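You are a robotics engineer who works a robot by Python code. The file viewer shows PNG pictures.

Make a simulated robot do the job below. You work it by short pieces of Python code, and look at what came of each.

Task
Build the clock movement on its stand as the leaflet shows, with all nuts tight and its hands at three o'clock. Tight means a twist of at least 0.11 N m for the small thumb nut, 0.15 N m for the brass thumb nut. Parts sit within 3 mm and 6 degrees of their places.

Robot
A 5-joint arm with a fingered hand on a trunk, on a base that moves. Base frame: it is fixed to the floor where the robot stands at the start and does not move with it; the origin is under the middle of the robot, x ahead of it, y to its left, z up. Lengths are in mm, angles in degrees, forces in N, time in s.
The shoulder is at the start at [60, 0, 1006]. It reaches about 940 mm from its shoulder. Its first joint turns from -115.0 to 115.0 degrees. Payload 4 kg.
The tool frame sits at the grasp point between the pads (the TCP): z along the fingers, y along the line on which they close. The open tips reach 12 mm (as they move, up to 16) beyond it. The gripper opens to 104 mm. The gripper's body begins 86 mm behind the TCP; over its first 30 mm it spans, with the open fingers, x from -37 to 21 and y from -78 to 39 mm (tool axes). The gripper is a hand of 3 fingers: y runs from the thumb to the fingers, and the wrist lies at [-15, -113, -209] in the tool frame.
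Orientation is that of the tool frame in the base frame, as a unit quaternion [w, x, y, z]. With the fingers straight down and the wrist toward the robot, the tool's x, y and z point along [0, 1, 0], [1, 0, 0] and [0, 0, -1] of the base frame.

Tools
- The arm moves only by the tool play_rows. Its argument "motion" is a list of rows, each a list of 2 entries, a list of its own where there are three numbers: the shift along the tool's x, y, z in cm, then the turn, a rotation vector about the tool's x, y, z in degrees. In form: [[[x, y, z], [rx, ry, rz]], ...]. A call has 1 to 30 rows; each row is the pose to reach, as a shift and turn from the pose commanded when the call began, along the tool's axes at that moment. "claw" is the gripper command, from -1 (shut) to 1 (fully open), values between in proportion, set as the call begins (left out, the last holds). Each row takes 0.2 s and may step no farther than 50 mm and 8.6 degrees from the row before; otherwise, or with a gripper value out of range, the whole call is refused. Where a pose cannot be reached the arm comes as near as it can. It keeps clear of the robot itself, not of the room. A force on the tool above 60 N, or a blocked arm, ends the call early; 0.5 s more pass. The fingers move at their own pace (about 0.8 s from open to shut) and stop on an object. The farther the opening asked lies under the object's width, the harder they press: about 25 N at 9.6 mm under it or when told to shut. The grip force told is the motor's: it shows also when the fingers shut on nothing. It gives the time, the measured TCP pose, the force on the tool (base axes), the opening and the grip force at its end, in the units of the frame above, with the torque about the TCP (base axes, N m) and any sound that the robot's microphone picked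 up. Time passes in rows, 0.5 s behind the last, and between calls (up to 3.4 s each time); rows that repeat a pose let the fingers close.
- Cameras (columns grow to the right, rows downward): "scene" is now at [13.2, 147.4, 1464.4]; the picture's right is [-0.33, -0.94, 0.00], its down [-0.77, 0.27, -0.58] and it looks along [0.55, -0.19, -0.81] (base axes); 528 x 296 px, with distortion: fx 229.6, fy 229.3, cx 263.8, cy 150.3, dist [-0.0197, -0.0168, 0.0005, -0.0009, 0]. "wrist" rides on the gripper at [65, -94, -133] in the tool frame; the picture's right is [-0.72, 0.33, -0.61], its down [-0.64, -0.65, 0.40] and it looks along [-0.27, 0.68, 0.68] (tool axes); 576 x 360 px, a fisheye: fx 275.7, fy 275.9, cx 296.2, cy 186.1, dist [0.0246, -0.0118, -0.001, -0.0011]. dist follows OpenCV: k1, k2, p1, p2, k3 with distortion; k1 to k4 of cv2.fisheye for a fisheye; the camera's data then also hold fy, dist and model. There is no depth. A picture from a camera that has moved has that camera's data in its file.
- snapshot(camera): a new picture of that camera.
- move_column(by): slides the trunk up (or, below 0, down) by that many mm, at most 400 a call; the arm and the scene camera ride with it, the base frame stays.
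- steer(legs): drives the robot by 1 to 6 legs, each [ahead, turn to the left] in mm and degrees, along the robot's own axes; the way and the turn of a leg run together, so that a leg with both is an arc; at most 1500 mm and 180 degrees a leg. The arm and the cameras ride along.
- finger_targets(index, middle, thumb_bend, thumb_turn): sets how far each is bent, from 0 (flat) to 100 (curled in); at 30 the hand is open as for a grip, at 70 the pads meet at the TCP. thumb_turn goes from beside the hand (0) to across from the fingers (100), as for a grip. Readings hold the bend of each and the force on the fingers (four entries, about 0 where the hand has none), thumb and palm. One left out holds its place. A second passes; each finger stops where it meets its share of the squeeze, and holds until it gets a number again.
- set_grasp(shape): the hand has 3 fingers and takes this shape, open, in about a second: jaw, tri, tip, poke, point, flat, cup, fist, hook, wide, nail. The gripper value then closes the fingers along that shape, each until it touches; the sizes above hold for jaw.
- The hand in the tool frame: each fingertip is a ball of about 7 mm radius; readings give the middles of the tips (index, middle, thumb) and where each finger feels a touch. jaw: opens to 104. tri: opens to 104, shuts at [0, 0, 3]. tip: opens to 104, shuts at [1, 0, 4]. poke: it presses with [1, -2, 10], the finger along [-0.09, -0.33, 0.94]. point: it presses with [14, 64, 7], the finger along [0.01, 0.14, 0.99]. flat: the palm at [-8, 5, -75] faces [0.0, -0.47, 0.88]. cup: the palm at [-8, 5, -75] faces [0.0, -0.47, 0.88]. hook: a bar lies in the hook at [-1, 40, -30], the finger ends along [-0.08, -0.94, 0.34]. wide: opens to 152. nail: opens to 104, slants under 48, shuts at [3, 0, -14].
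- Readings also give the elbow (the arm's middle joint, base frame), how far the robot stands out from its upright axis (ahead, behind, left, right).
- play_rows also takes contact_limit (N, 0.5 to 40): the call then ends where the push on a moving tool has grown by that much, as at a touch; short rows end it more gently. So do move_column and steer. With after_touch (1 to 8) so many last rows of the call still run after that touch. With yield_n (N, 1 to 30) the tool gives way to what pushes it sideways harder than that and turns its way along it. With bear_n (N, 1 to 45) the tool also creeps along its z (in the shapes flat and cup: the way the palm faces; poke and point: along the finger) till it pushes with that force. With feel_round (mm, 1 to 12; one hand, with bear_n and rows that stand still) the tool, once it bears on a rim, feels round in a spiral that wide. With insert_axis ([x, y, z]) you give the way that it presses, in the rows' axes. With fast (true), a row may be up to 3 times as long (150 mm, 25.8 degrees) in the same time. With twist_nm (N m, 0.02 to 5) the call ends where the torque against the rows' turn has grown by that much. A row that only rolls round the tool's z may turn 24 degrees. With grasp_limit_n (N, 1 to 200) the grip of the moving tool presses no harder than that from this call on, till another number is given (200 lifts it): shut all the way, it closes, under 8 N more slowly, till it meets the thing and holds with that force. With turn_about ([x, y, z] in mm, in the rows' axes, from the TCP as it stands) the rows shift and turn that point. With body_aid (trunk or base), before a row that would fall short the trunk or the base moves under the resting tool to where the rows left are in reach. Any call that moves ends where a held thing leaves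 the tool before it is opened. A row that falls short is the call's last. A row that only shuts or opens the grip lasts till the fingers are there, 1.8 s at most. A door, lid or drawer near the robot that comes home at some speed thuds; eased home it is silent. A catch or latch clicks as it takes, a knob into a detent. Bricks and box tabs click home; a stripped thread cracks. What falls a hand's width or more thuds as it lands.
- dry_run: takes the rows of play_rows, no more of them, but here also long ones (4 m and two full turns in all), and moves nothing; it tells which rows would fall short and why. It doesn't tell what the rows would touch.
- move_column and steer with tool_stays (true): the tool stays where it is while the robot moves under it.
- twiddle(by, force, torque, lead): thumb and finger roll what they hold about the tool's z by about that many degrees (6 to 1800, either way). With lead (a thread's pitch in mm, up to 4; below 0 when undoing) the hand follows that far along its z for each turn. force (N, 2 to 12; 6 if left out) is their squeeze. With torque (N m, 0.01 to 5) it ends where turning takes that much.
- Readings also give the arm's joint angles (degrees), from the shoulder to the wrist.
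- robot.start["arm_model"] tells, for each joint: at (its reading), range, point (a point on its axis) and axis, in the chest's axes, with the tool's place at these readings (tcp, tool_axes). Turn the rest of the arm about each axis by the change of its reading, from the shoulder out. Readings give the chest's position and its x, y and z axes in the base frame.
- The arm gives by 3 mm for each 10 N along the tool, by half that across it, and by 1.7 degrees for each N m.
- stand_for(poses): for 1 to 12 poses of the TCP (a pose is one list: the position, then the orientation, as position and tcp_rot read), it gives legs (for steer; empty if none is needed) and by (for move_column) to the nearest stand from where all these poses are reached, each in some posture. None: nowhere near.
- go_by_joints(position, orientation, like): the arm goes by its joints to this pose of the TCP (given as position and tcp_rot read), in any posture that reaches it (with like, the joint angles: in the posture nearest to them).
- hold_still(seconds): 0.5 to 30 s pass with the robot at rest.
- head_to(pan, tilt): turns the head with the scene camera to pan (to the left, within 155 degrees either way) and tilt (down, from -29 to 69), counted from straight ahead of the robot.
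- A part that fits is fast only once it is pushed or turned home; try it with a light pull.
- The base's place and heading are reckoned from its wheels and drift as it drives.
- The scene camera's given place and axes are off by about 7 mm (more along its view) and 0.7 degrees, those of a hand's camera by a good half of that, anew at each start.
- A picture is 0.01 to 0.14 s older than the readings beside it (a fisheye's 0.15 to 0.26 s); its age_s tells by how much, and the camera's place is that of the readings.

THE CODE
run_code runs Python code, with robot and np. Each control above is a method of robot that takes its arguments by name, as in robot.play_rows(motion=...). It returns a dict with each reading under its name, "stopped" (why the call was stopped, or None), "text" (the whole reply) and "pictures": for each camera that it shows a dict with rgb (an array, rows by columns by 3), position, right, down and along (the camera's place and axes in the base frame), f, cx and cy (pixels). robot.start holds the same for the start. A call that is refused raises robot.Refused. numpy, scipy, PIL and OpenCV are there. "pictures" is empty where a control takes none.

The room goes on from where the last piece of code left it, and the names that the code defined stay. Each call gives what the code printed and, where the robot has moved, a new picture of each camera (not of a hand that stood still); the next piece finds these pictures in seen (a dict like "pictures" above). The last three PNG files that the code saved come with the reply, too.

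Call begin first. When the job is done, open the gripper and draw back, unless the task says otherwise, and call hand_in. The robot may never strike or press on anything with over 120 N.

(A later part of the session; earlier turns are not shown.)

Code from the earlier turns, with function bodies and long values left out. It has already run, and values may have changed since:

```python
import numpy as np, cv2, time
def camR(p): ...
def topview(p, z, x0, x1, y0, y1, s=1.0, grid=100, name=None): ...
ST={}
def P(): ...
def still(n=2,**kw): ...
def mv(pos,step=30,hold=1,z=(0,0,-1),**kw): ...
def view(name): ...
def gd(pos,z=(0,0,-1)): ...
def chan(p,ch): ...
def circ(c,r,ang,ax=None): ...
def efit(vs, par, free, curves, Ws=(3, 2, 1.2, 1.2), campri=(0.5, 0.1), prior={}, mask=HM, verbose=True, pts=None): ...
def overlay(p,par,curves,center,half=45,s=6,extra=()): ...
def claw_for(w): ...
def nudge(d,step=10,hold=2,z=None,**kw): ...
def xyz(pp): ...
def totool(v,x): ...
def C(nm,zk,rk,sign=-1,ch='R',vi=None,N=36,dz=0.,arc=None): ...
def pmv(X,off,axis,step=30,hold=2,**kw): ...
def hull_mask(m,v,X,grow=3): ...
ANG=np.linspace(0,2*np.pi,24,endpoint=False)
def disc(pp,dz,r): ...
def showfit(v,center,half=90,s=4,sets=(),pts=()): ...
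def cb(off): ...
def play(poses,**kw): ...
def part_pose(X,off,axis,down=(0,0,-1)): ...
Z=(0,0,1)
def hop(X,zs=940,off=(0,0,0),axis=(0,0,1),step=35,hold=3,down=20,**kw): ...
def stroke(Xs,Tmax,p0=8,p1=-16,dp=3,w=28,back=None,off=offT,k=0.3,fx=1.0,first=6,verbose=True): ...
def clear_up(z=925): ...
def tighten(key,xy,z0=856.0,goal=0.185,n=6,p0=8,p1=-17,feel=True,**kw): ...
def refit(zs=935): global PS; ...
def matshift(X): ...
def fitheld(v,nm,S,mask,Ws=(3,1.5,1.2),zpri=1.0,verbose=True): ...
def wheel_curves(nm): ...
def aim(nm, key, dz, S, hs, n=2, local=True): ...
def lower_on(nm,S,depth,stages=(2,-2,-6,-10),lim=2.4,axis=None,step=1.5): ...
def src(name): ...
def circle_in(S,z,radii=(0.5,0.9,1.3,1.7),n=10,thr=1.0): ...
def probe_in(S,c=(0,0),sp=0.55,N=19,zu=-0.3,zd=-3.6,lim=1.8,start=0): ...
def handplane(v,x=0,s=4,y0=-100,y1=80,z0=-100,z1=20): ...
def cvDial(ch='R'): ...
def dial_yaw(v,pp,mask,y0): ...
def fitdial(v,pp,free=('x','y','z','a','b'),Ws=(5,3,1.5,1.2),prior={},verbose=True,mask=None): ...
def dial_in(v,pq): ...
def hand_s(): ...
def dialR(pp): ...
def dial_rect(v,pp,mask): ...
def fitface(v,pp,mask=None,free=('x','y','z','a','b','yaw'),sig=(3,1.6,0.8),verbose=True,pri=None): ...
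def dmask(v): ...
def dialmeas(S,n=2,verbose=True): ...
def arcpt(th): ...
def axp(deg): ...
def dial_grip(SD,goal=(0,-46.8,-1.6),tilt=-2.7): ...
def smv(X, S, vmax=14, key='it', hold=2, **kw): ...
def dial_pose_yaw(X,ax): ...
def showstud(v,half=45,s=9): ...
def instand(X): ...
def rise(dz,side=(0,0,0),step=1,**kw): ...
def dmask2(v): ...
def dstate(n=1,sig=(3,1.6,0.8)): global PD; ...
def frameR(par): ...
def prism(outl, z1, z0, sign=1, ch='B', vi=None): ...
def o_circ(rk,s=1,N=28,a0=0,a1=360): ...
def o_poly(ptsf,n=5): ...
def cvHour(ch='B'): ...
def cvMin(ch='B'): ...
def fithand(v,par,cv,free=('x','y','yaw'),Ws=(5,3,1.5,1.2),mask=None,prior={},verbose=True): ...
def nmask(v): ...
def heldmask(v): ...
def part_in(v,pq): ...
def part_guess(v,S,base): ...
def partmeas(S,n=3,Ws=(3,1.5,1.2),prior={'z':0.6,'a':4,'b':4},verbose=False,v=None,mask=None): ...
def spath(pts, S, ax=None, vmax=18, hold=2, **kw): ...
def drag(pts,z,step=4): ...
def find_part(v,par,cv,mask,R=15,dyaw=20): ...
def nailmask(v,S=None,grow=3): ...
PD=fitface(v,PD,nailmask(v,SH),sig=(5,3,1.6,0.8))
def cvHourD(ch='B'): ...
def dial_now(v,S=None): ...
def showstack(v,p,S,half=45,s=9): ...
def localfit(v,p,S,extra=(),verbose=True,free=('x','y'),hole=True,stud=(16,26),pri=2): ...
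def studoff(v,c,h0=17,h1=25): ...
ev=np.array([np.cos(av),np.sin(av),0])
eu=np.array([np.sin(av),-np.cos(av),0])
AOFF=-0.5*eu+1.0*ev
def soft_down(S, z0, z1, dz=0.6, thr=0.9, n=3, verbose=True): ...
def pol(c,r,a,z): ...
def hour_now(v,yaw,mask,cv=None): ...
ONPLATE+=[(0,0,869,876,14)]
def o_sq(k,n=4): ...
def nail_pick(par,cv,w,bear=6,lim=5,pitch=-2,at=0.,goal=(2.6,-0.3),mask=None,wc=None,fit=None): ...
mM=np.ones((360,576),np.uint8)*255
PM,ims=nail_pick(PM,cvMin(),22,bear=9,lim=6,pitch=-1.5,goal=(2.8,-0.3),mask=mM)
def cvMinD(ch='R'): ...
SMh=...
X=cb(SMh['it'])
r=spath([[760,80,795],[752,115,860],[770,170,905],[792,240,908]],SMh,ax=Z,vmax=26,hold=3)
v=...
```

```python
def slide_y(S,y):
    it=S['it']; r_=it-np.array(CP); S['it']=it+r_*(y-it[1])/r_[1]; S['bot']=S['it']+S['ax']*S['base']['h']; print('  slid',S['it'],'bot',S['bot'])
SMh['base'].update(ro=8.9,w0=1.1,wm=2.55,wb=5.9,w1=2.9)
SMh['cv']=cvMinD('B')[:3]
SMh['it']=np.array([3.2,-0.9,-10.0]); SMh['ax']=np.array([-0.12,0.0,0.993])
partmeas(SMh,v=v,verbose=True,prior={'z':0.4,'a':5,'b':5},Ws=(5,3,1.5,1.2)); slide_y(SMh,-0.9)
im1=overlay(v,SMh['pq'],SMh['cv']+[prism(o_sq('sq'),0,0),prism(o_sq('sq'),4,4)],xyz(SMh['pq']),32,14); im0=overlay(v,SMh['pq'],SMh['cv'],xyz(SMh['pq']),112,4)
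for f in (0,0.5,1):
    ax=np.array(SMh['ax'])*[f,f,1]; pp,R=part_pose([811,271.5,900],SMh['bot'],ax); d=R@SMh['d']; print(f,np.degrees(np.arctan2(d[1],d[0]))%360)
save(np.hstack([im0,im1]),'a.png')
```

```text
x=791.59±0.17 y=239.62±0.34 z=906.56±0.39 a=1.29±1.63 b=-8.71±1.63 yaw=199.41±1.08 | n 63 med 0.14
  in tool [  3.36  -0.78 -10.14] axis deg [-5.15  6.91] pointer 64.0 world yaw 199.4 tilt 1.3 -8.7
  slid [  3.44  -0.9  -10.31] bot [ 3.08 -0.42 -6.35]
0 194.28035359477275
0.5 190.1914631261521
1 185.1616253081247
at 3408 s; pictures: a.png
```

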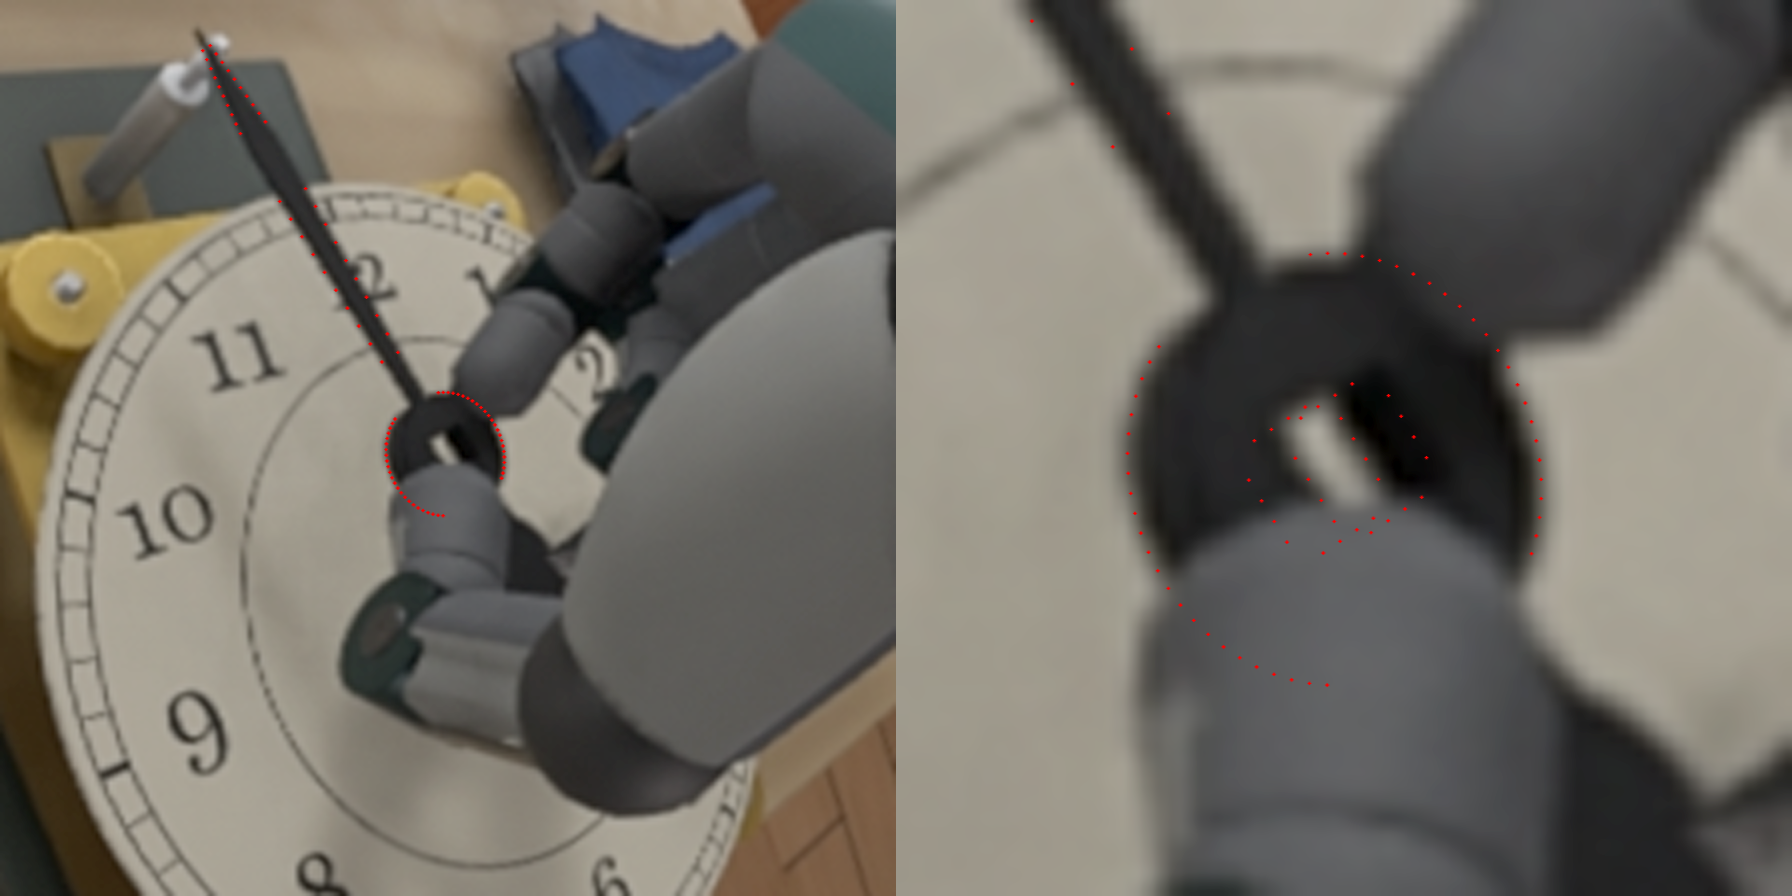

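```python
SMh['ax']=np.array([-np.radians(6.5),np.radians(2.5),1.]); SMh['ax']/=np.linalg.norm(SMh['ax']); SMh['d']=np.array([np.sin(np.radians(61.5)),np.cos(np.radians(61.5)),0]); SMh['d']-=SMh['ax']*(SMh['d']@SMh['ax']); SMh['it']=np.array([3.5,-0.8,-10.3]); SMh['bot']=SMh['it']+4*SMh['ax']
axw=np.array(SMh['ax'])*[0.6,0.6,1]; A=np.array([811.2,271.3,868.5])
pmv(A+[-3,-3,35],SMh['bot'],axw,step=8,hold=0); pmv(A+[0,0,32],SMh['bot'],axw,step=3,hold=3); hand_s()
def hub_now(v,S=None):
    m=nailmask(v,S); hull_mask(m,v,np.vstack([circ(A+[0,0,6],14,ANG),A+eu*52+[0,0,5],A+eu*35+ev*7+[0,0,5],A+eu*35-ev*7+[0,0,5]]),3)
    p=fitface(v,PD,m,free=('x','y','z','yaw'),sig=(2,0.8),verbose=False); return dict(p,x=p['x']+AOFF[0],y=p['y']+AOFF[1])
def showhub(v,p,S,half=32,s=14,extra=()):
    c=xyz(p); pq=part_guess(v,S,S['base'])
    return showfit(v,totool(v,S['it'])+[0,0,-6],half,s,[(pq,list(S['cv'])+list(extra),(255,0,0))],[(circ(c+[0,0,7],9.1,ANG),(0,255,0)),(circ(c+[0,0,7],13,ANG),(0,255,0)),(circ(c+[0,0,10],6,ANG[::2]),(0,255,0)),(circ(c+[0,0,27.8],2,ANG[::2]),(0,255,255)),(circ(c+[0,0,20],2,ANG[::3]),(0,255,255))])
v=view(n=3); p=hub_now(v,SMh); print(xyz(p)+[0,0,27.8]-totool(v,SMh['bot']))
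SQ=[prism(o_sq('sq'),0,0),prism(o_sq('sq'),4,4)]
save(np.hstack([showhub(v,p,SMh,extra=SQ),showfit(v,totool(v,SMh['it'])+[0,0,-6],32,14)]),'a.png')
```

```text
w 12.4 gf 3.7 [4.0, 0.0, 4.0] [[3.1, 12.9, -14.3], [-9.5, -2.6, -55.2], [3.0, -15.3, -14.4]] [[1.8, 8.6, -8.7], None, [1.2, -9.7, -7.8]] [0.03, 0.14, 0.19]
[ 1.69 -1.04 -2.91]
at 3411 s; pictures: scene, wrist, a.png
```

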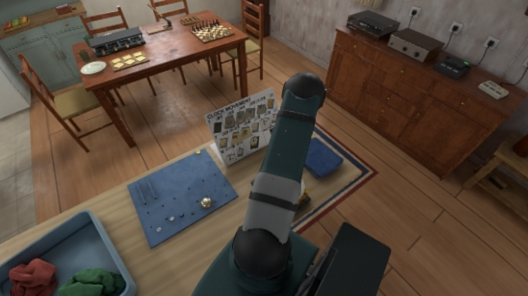

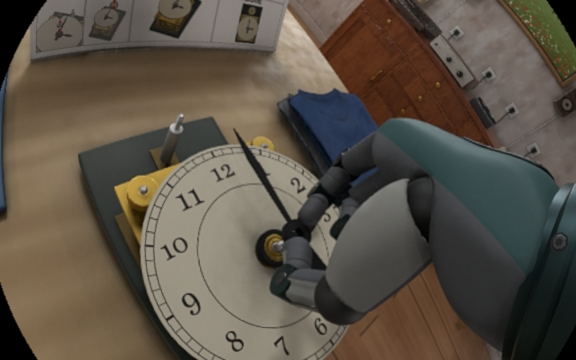

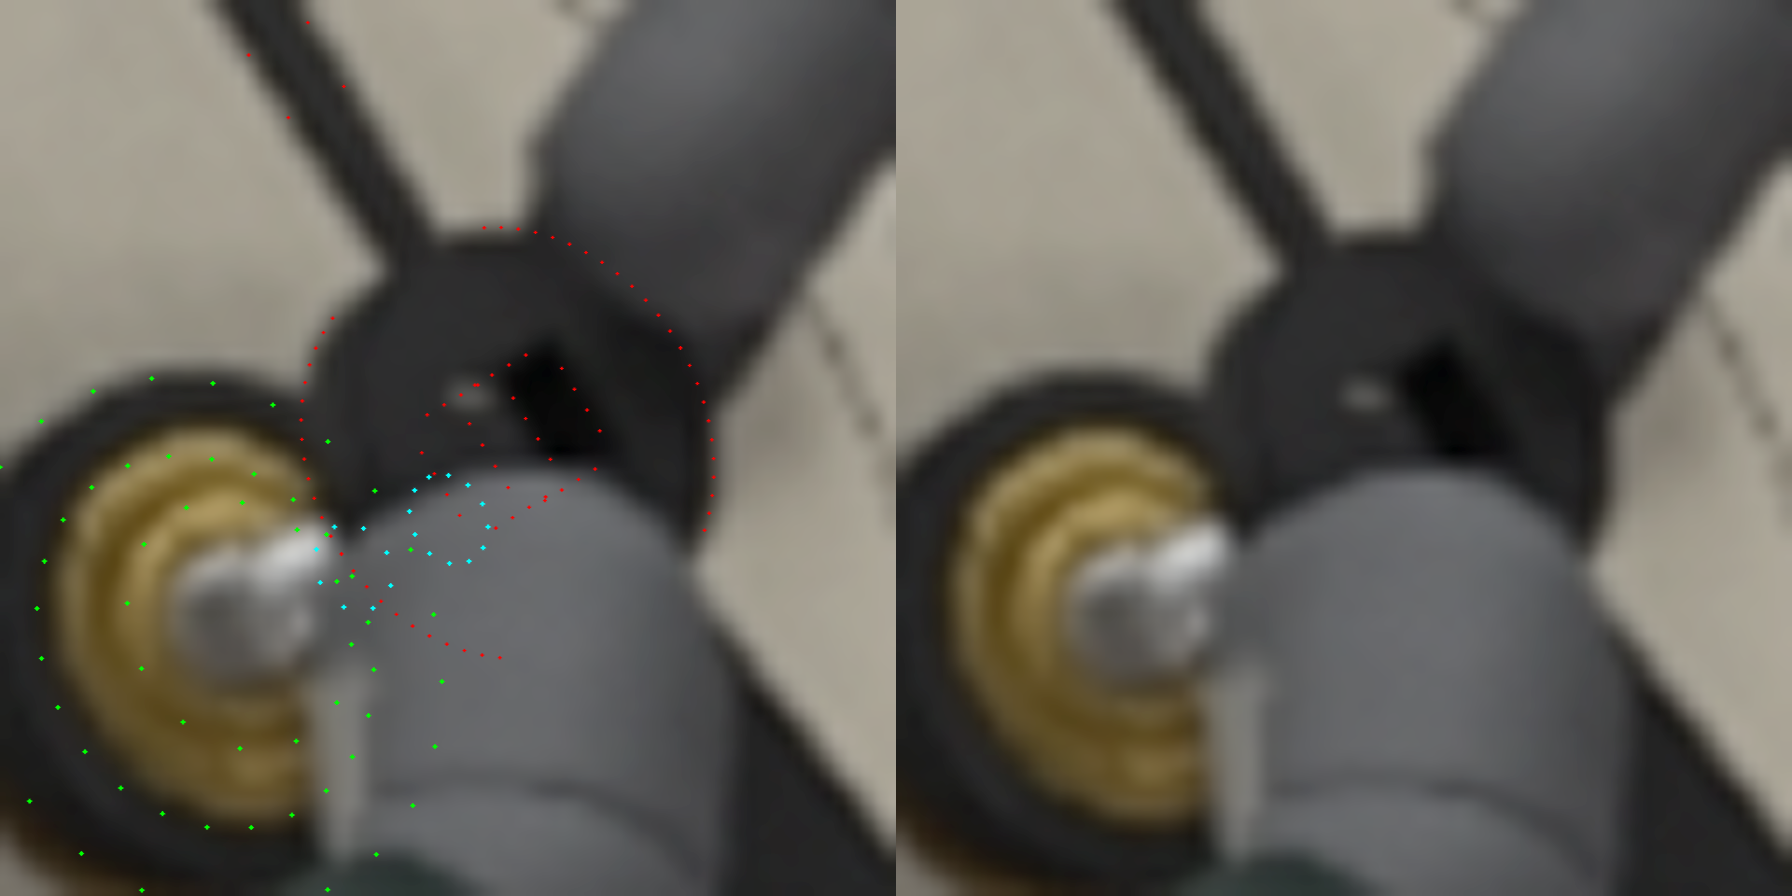

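```python
def hub_local(v,S=None,verbose=False,mask=None):
    p=hub_now(v,S); m=(S['mask'] if mask is None else mask).copy()
    if S:
        pq=part_guess(v,S,S['base'])
        hull_mask(m,v,np.vstack([disc(pq,0,S['base']['ro']),disc(pq,-S['base']['h'],S['base']['ro'])]),2)
    hull_mask(m,v,np.vstack([circ(xyz(p)+[0,0,z],2.6,ANG) for z in(12,28)]),2)
    pp,_,_,O=efit([v],p,['x','y'],[C('','z',9.15,-1,'Y',None,60,dz=7.0)],Ws=(3.5,2,1.2),campri=None,mask=m,prior={'x':2,'y':2},verbose=verbose)
    print('  hub',xyz(pp).round(1),'local shift',(xyz(pp)-xyz(p))[:2].round(2),sum(len(o[2]) for o in O)); return pp
p=hub_local(v,SMh,True); d=xyz(p)+[0,0,27.8]-totool(v,SMh['bot']); print(d); im1=showhub(v,p,SMh,extra=SQ); Ts=[cb(SMh['bot'])+d]
pmv(Ts[0]+[0,0,2.0],SMh['bot'],axw,step=1.5,hold=3); v=view(n=3); p=hub_local(v,SMh); d=xyz(p)+[0,0,27.8]-totool(v,SMh['bot']); print(d); Ts.append(cb(SMh['bot'])+d); print(np.array(Ts))
save(np.hstack([im1,showhub(v,p,SMh,extra=SQ)]),'a.png')
```

```text
x=811.55±0.10 y=272.00±0.10 | n 34 med 0.10
  hub [811.5 272.  869.2] local shift [-0.41  1.41] 34
[ 1.29  0.37 -2.91]
  hub [811.3 272.4 869.1] local shift [-0.46  1.37] 34
[-0.54  0.2  -1.71]
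[[812.49 271.67 897.59]
 [811.95 271.87 897.88]]
at 3412 s; pictures: scene, wrist, a.png
```

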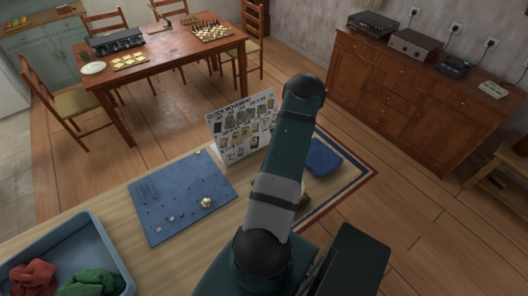

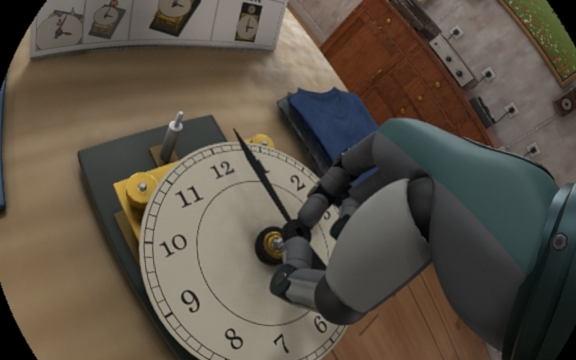

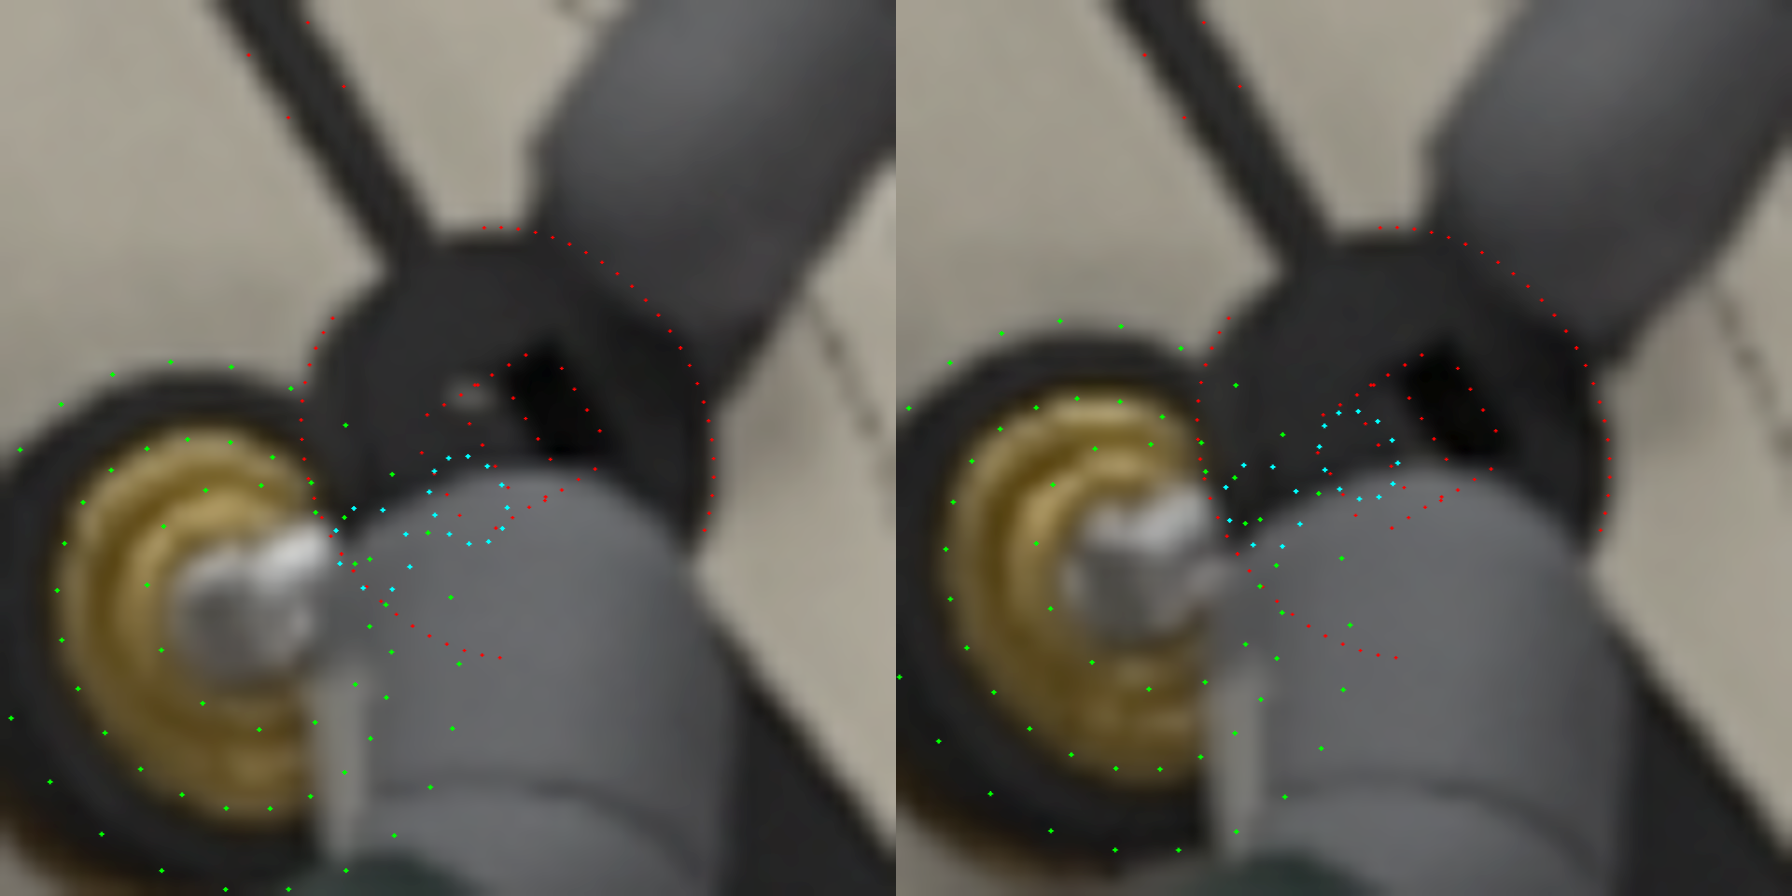

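```python
def ptr_pos(v):
    # where the dark pointer crosses two picture rows
    g=chan(v,'L'); out=[]
    for y,x0,x1 in((160,240,280),(200,260,292)):
        row=g[y-1:y+2,x0:x1].mean(0); w=np.clip(np.percentile(row,70)*0.6-row,0,None); out.append(x0+(w*np.arange(len(w))).sum()/max(w.sum(),1e-6))
    return np.round(out,1)
SMh['T']=np.mean(Ts,0)*[1,1,1]; SMh['T'][:2]=0.35*Ts[0][:2]+0.65*Ts[1][:2]
def watch_down(S,ax,zs,tol=1.6,thr=0.9,d=(0,0)):
    p0=None
    for z in zs:
        play([part_pose(S['T']+[d[0],d[1],z],S['bot'],ax)]*3); F=np.array(ST['mean force']); v=view(n=1); pp=ptr_pos(v); p0=pp if p0 is None else p0
        print('   z %.1f'%z,F,pp,[ST['finger forces'][i] for i in(0,4)])
        if F[2]>thr or abs(pp-p0).max()>tol: return z,False
    return z,True
print(watch_down(SMh,axw,[1,0,-0.8,-1.6,-2.4,-3.2,-4.2,-5.5]))
v=view(n=3); p=hub_local(v,SMh); print(xyz(p)+[0,0,27.8]-totool(v,SMh['bot']))
save(np.hstack([showhub(v,p,SMh,extra=SQ),showfit(v,totool(v,SMh['it'])+[0,0,-6],32,14)]),'a.png')
```

```text
z 1.0 [-0.02  0.23  0.02] [252.7 276.2] [3.9, 4.0]
   z 0.0 [-0.04 -0.12 -0.27] [252.2 276.2] [4.1, 4.1]
   z -0.8 [ 0.02  0.09 -0.35] [252.4 276.2] [4.0, 4.1]
   z -1.6 [ 0.53 -0.13 -0.16] [252.8 276.2] [4.0, 4.1]
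   z -2.4 [-0.08  0.2  -0.2 ] [253.2 276.2] [4.0, 4.1]
   z -3.2 [ 0.05 -0.09  0.19] [253.4 276.2] [4.0, 4.1]
   z -4.2 [0.24 0.11 0.04] [252.9 276.2] [3.9, 4.1]
   z -5.5 [-0.23 -0.1  -0.03] [252.9 276.2] [4.0, 4.1]
(-5.5, True)
  hub [811.1 272.  869.7] local shift [-0.42  1.4 ] 26
[-0.28 -0.49  5.86]
at 3417 s; pictures: scene, wrist, a.png
```

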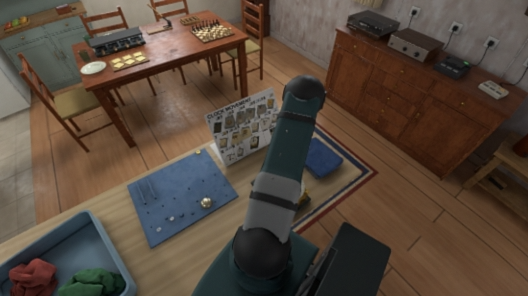

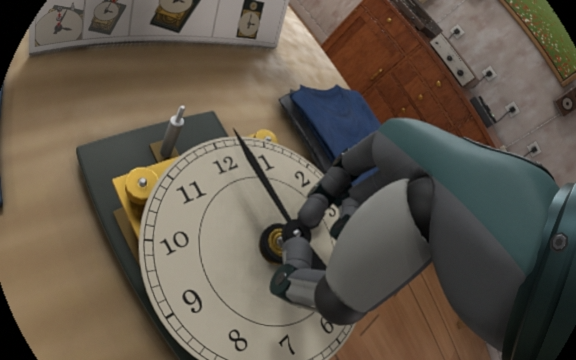

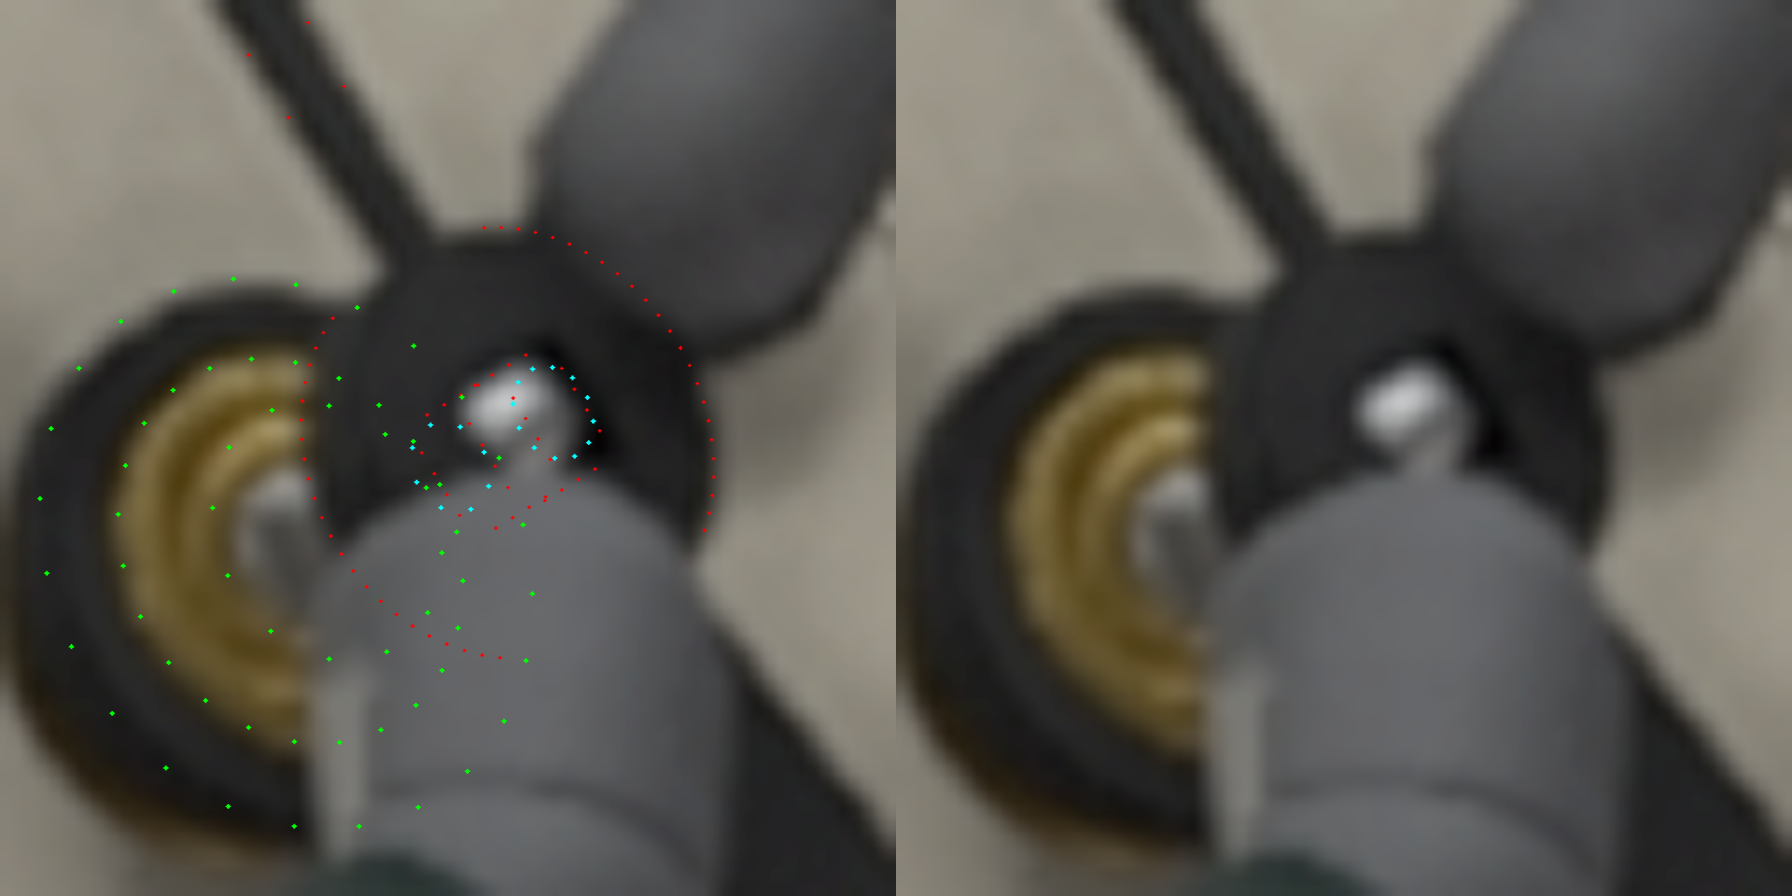

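```python
pq=part_guess(v,SMh,SMh['base']); print('model yaw',pq['yaw'],'tilt',pq['a'],pq['b'],'dial',p['yaw'])
print(watch_down(SMh,axw,[-8,-10.5,-12.5,-13.3,-14.1,-14.9,-15.7,-16.5,-17.3,-18.1,-18.9],tol=2.2))
v=view(n=3); p=hub_local(v,SMh); print(xyz(p)+[0,0,27.8]-totool(v,SMh['bot']))
save(np.hstack([showhub(v,p,SMh,extra=SQ),showfit(v,totool(v,SMh['it'])+[0,0,-6],32,14)]),'a.png')
```

```text
model yaw 185.72592520641663 tilt -1.5705101975545221 -2.631622725354393 dial 188.30374983238252
   z -8.0 [ 0.2   0.02 -0.36] [253.  276.2] [4.1, 4.1]
   z -10.5 [ 0.17 -0.05  0.24] [253.3 276.1] [4.0, 4.1]
   z -12.5 [-0.3   0.21 -0.24] [253.1 276.1] [4.0, 4.1]
   z -13.3 [-0.06 -0.25  0.22] [252.9 276.1] [3.9, 4.1]
   z -14.1 [-0.57 -0.07 -0.1 ] [252.5 276.1] [4.1, 4.0]
   z -14.9 [-0.05  0.48 -0.21] [252.6 276.1] [4.1, 4.1]
   z -15.7 [-0.08 -0.05  0.08] [252.7 276.2] [4.0, 4.3]
   z -16.5 [-0.17 -0.12  0.37] [254.2 276.2] [3.9, 4.4]
   z -17.3 [-0.51  0.43  0.17] [255.8 276.4] [4.0, 3.9]
(-17.3, False)
  hub [811.1 271.7 868.9] local shift [-0.36  1.18] 14
[-0.38 -0.28 17.07]
at 3424 s; pictures: scene, wrist, a.png
```

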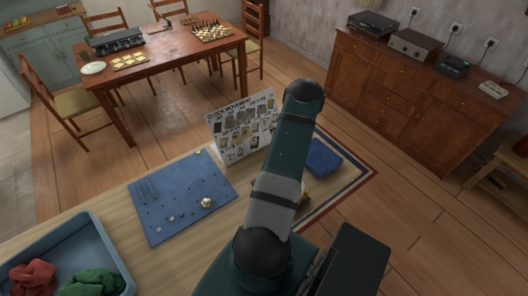

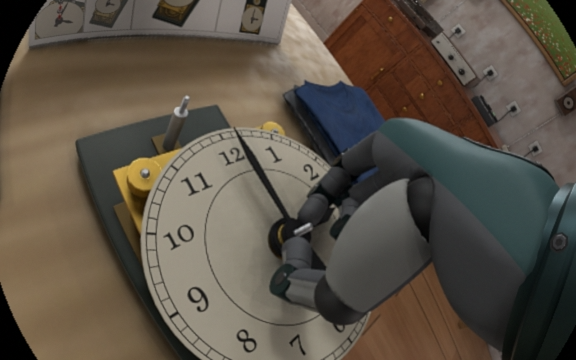

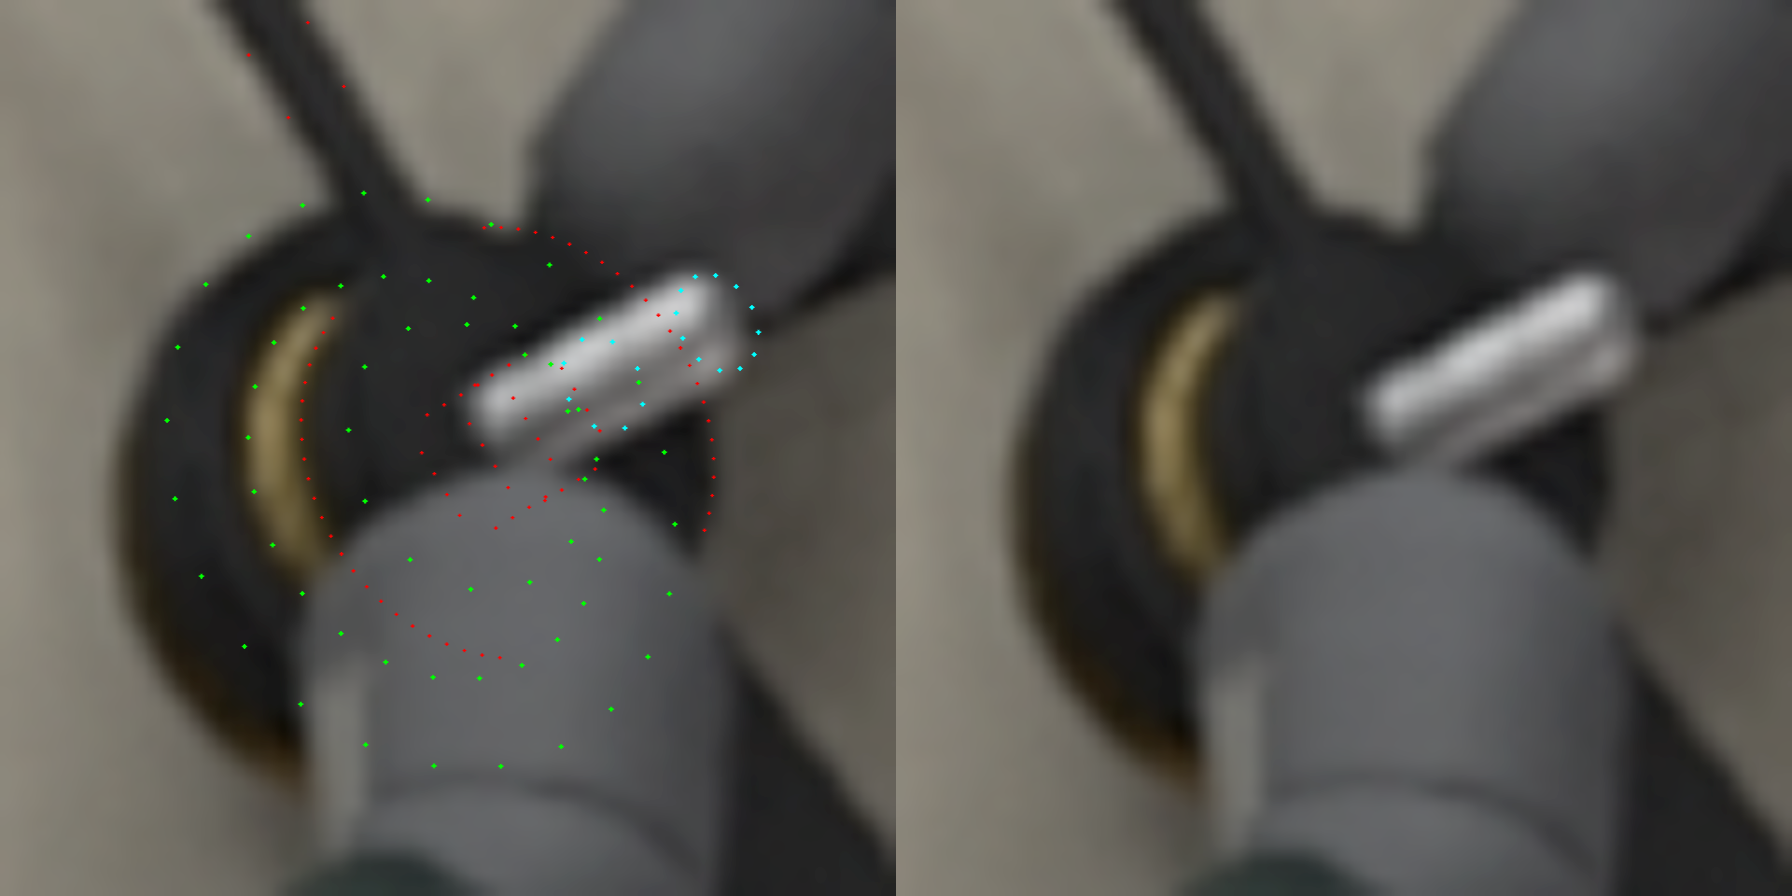

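```python
print(watch_down(SMh,axw,[-18,-18.6,-19.2,-19.8,-20.4],tol=9,thr=1.2))
rise(0.4); still(4,claw=claw_for(24)); hand_s(); rise(30,step=4,contact_limit=4)
still(3,claw=claw_for(48))
def dial_views(pts):
    vs=[]
    for X in pts:
        X=A+X; mv([X[0],X[1],max(P()[2],925)],step=20,hold=0); mv(X,step=10,hold=3,contact_limit=3); v=view(n=4)
        m=nailmask(v) if ST['shape']=='nail' else dmask2(v)
        hull_mask(m,v,np.vstack([circ(A+[0,0,12],8,ANG),circ(A+ev*76+[0,0,12],5,ANG)]),3); hull_mask(m,v,np.vstack([circ(A+[0,0,6],10,ANG),circ(A+eu*48+[0,0,6],7,ANG)]),3)
        p=fitface(v,PD,m,sig=(2,0.8),verbose=False)
        Rd=dialR(p); R0_=dialR(dict(p,a=0,b=0,yaw=188.5)); dR=R0_@Rd.T; v=setcam(dict(v),np.array([811.6,272,868.5])+dR@(v['position']-xyz(p)),dR@camR(v)); vs.append(v)
    nudge([0,0,20],hold=0); return vs
vs=dial_views([[10,45,45],[40,0,45],[-15,25,50]])
pm=dict(SMh['base'],x=811,y=272.5,z=882.5,a=0,b=0,yaw=188.5)
pm,tv,_,O=efit(vs,pm,['z','a','yaw'],[cvMinD('B')[2],prism(o_poly(lambda p:[(-p['lb'],0),(-p['lb'],p['wb']),(-17,p['w1']+1.05)],6),'t0','t1',1,'B')],Ws=(4,2.5,1.5,1.2),campri=(0.2,0.03),mask=nailmask(vs[0]))
save(np.vstack([np.hstack([overlay(t,pm,cvMin(),xyz(pm)+[-10,5,0],100,3) for t in tv]),np.hstack([showfit(t,xyz(pm),30,10) for t in tv])]),'a.png')
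```

```text
z -18.0 [-0.13 -0.31 -0.36] [253.1 276.2] [3.9, 4.1]
   z -18.6 [ 0.23 -0.1  -0.3 ] [254.4 276.2] [3.9, 4.1]
   z -19.2 [-0.09 -0.38  0.77] [253.5 276.5] [4.3, 4.7]
   z -19.8 [0.18 0.26 0.76] [253.6 276.5] [4.3, 4.5]
   z -20.4 [0.61 0.66 1.92] [252.8 276.5] [4.3, 4.4]
(-20.4, False)
  w 24.8 gf 0.1 [0.0, 0.0, 0.0] [[1.8, 18.3, -13.8], [-8.8, -4.0, -47.3], [1.8, -20.8, -14.5]] None [-0.6, 0.41, 0.29]
z=881.74±0.25 a=0.27±0.44 yaw=188.35±0.24 | n 173 med 0.20
at 3441 s; pictures: scene, wrist, a.png
```

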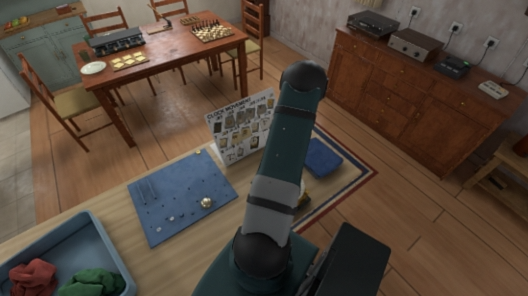

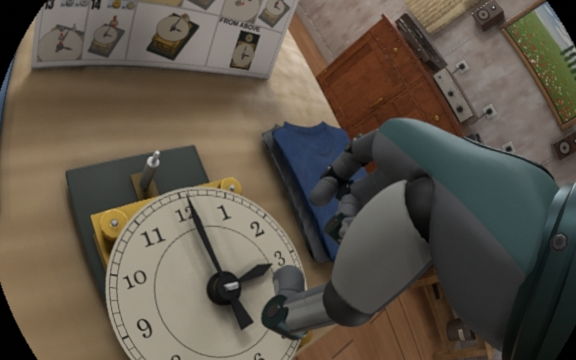

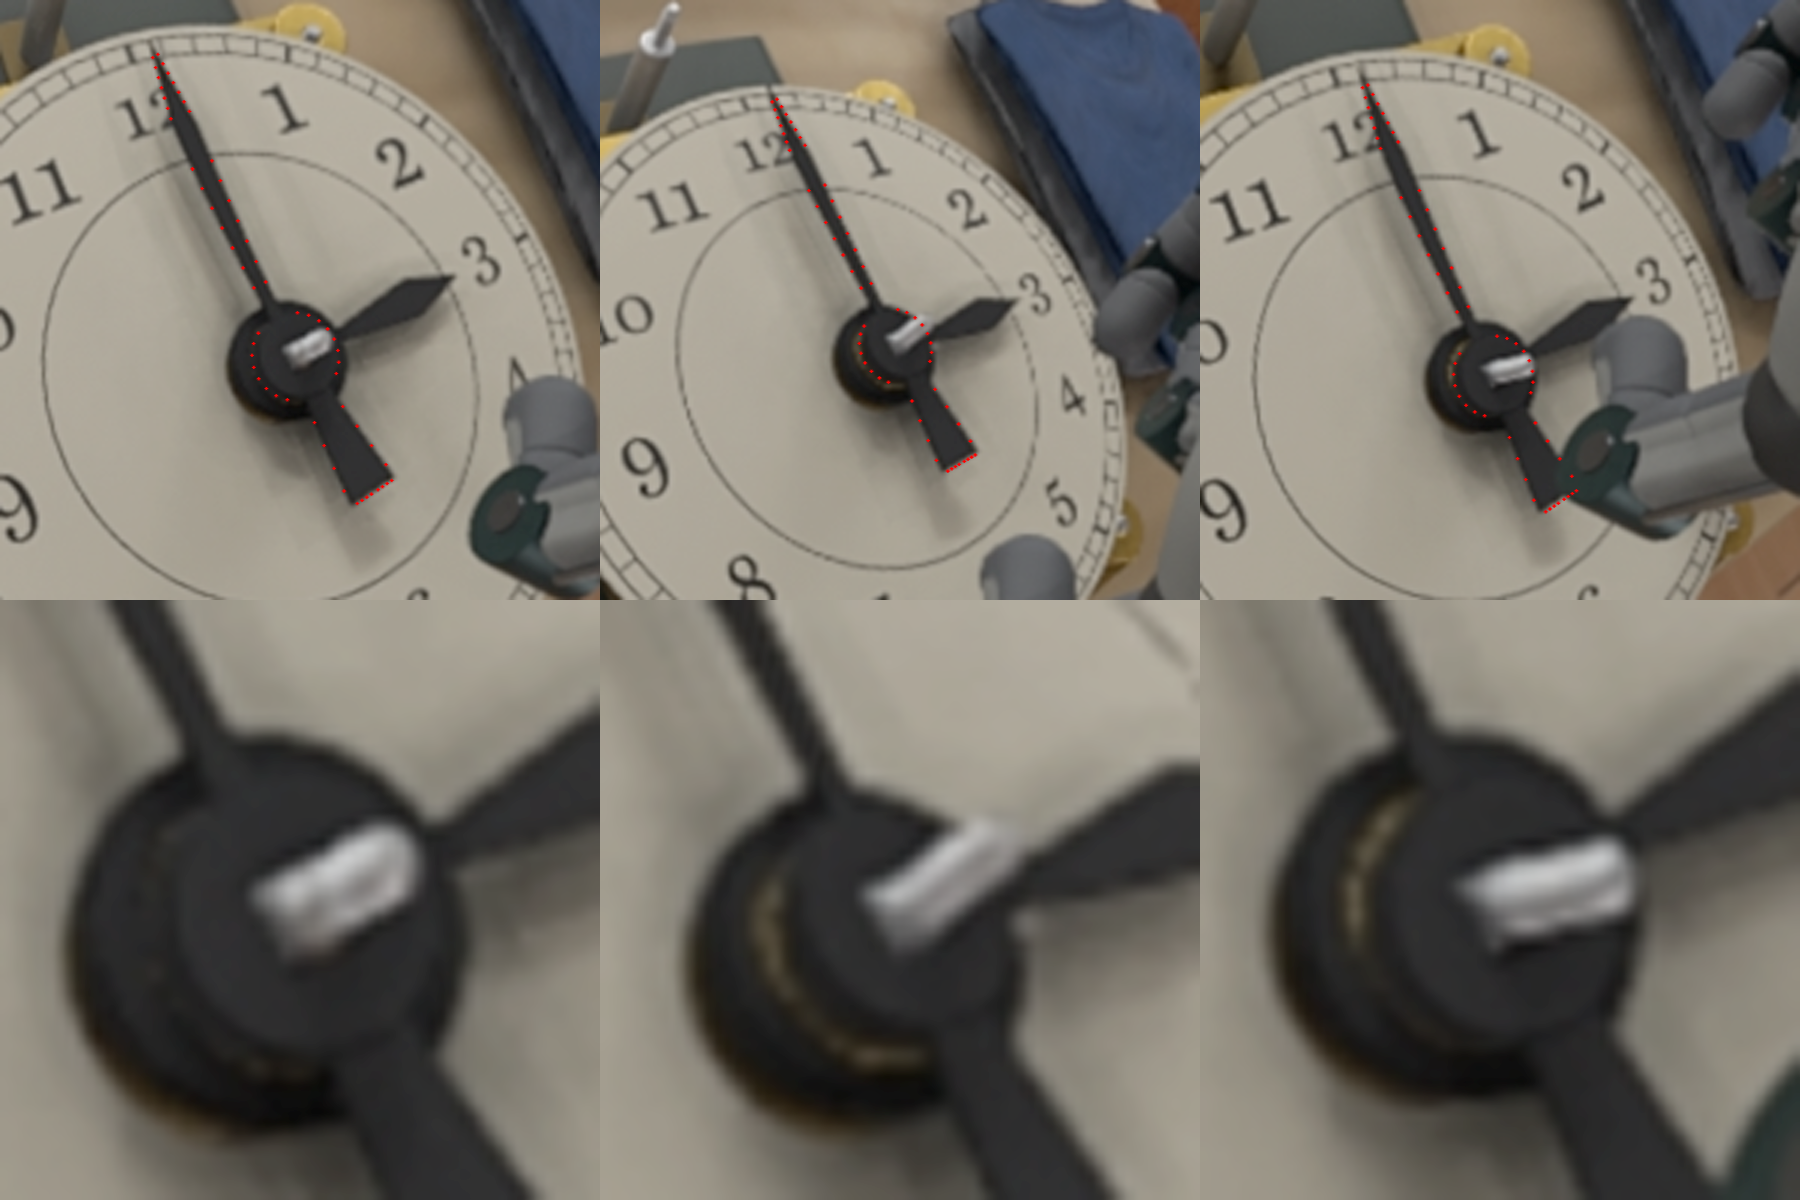

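```python
ONPLATE+=[(0,0,876,883,10)]
hop([660,-265,815],zs=935,hold=0); gd(np.array([660,-265,812.])); still(3); v=view(n=4)
mv([640,-250,806],step=8,hold=3,contact_limit=3); v2=view(n=4)
def cvDisc(ch='R',N=40): return [C('','z','ro',-1,ch,None,N),C('','z','rh',1,ch,None,20)]
PW=dict(x=648.5,y=-301,z=772.3,a=0,b=0,yaw=0,ro=9.15,rh=2.2,h=3)
save(np.hstack([topview(v,772.3,590,720,-350,-200,s=5,grid=20),cv2.resize(showfit(v2,[645,-270,775],80,5),(650,650))]),'a.png')
PW,tv,_,O=efit([v,v2],PW,['x','y','ro','rh'],cvDisc(),Ws=(6,3,1.5,1.2),mask=nailmask(v))
save(np.hstack([overlay(t,PW,cvDisc(),xyz(PW),25,14) for t in tv]),'b.png')
```

```text
x=649.72±0.43 y=-301.13±0.36 ro=9.20±0.05 rh=1.98±0.07 | n 120 med 0.09
at 3450 s; pictures: scene, wrist, a.png, b.png
```

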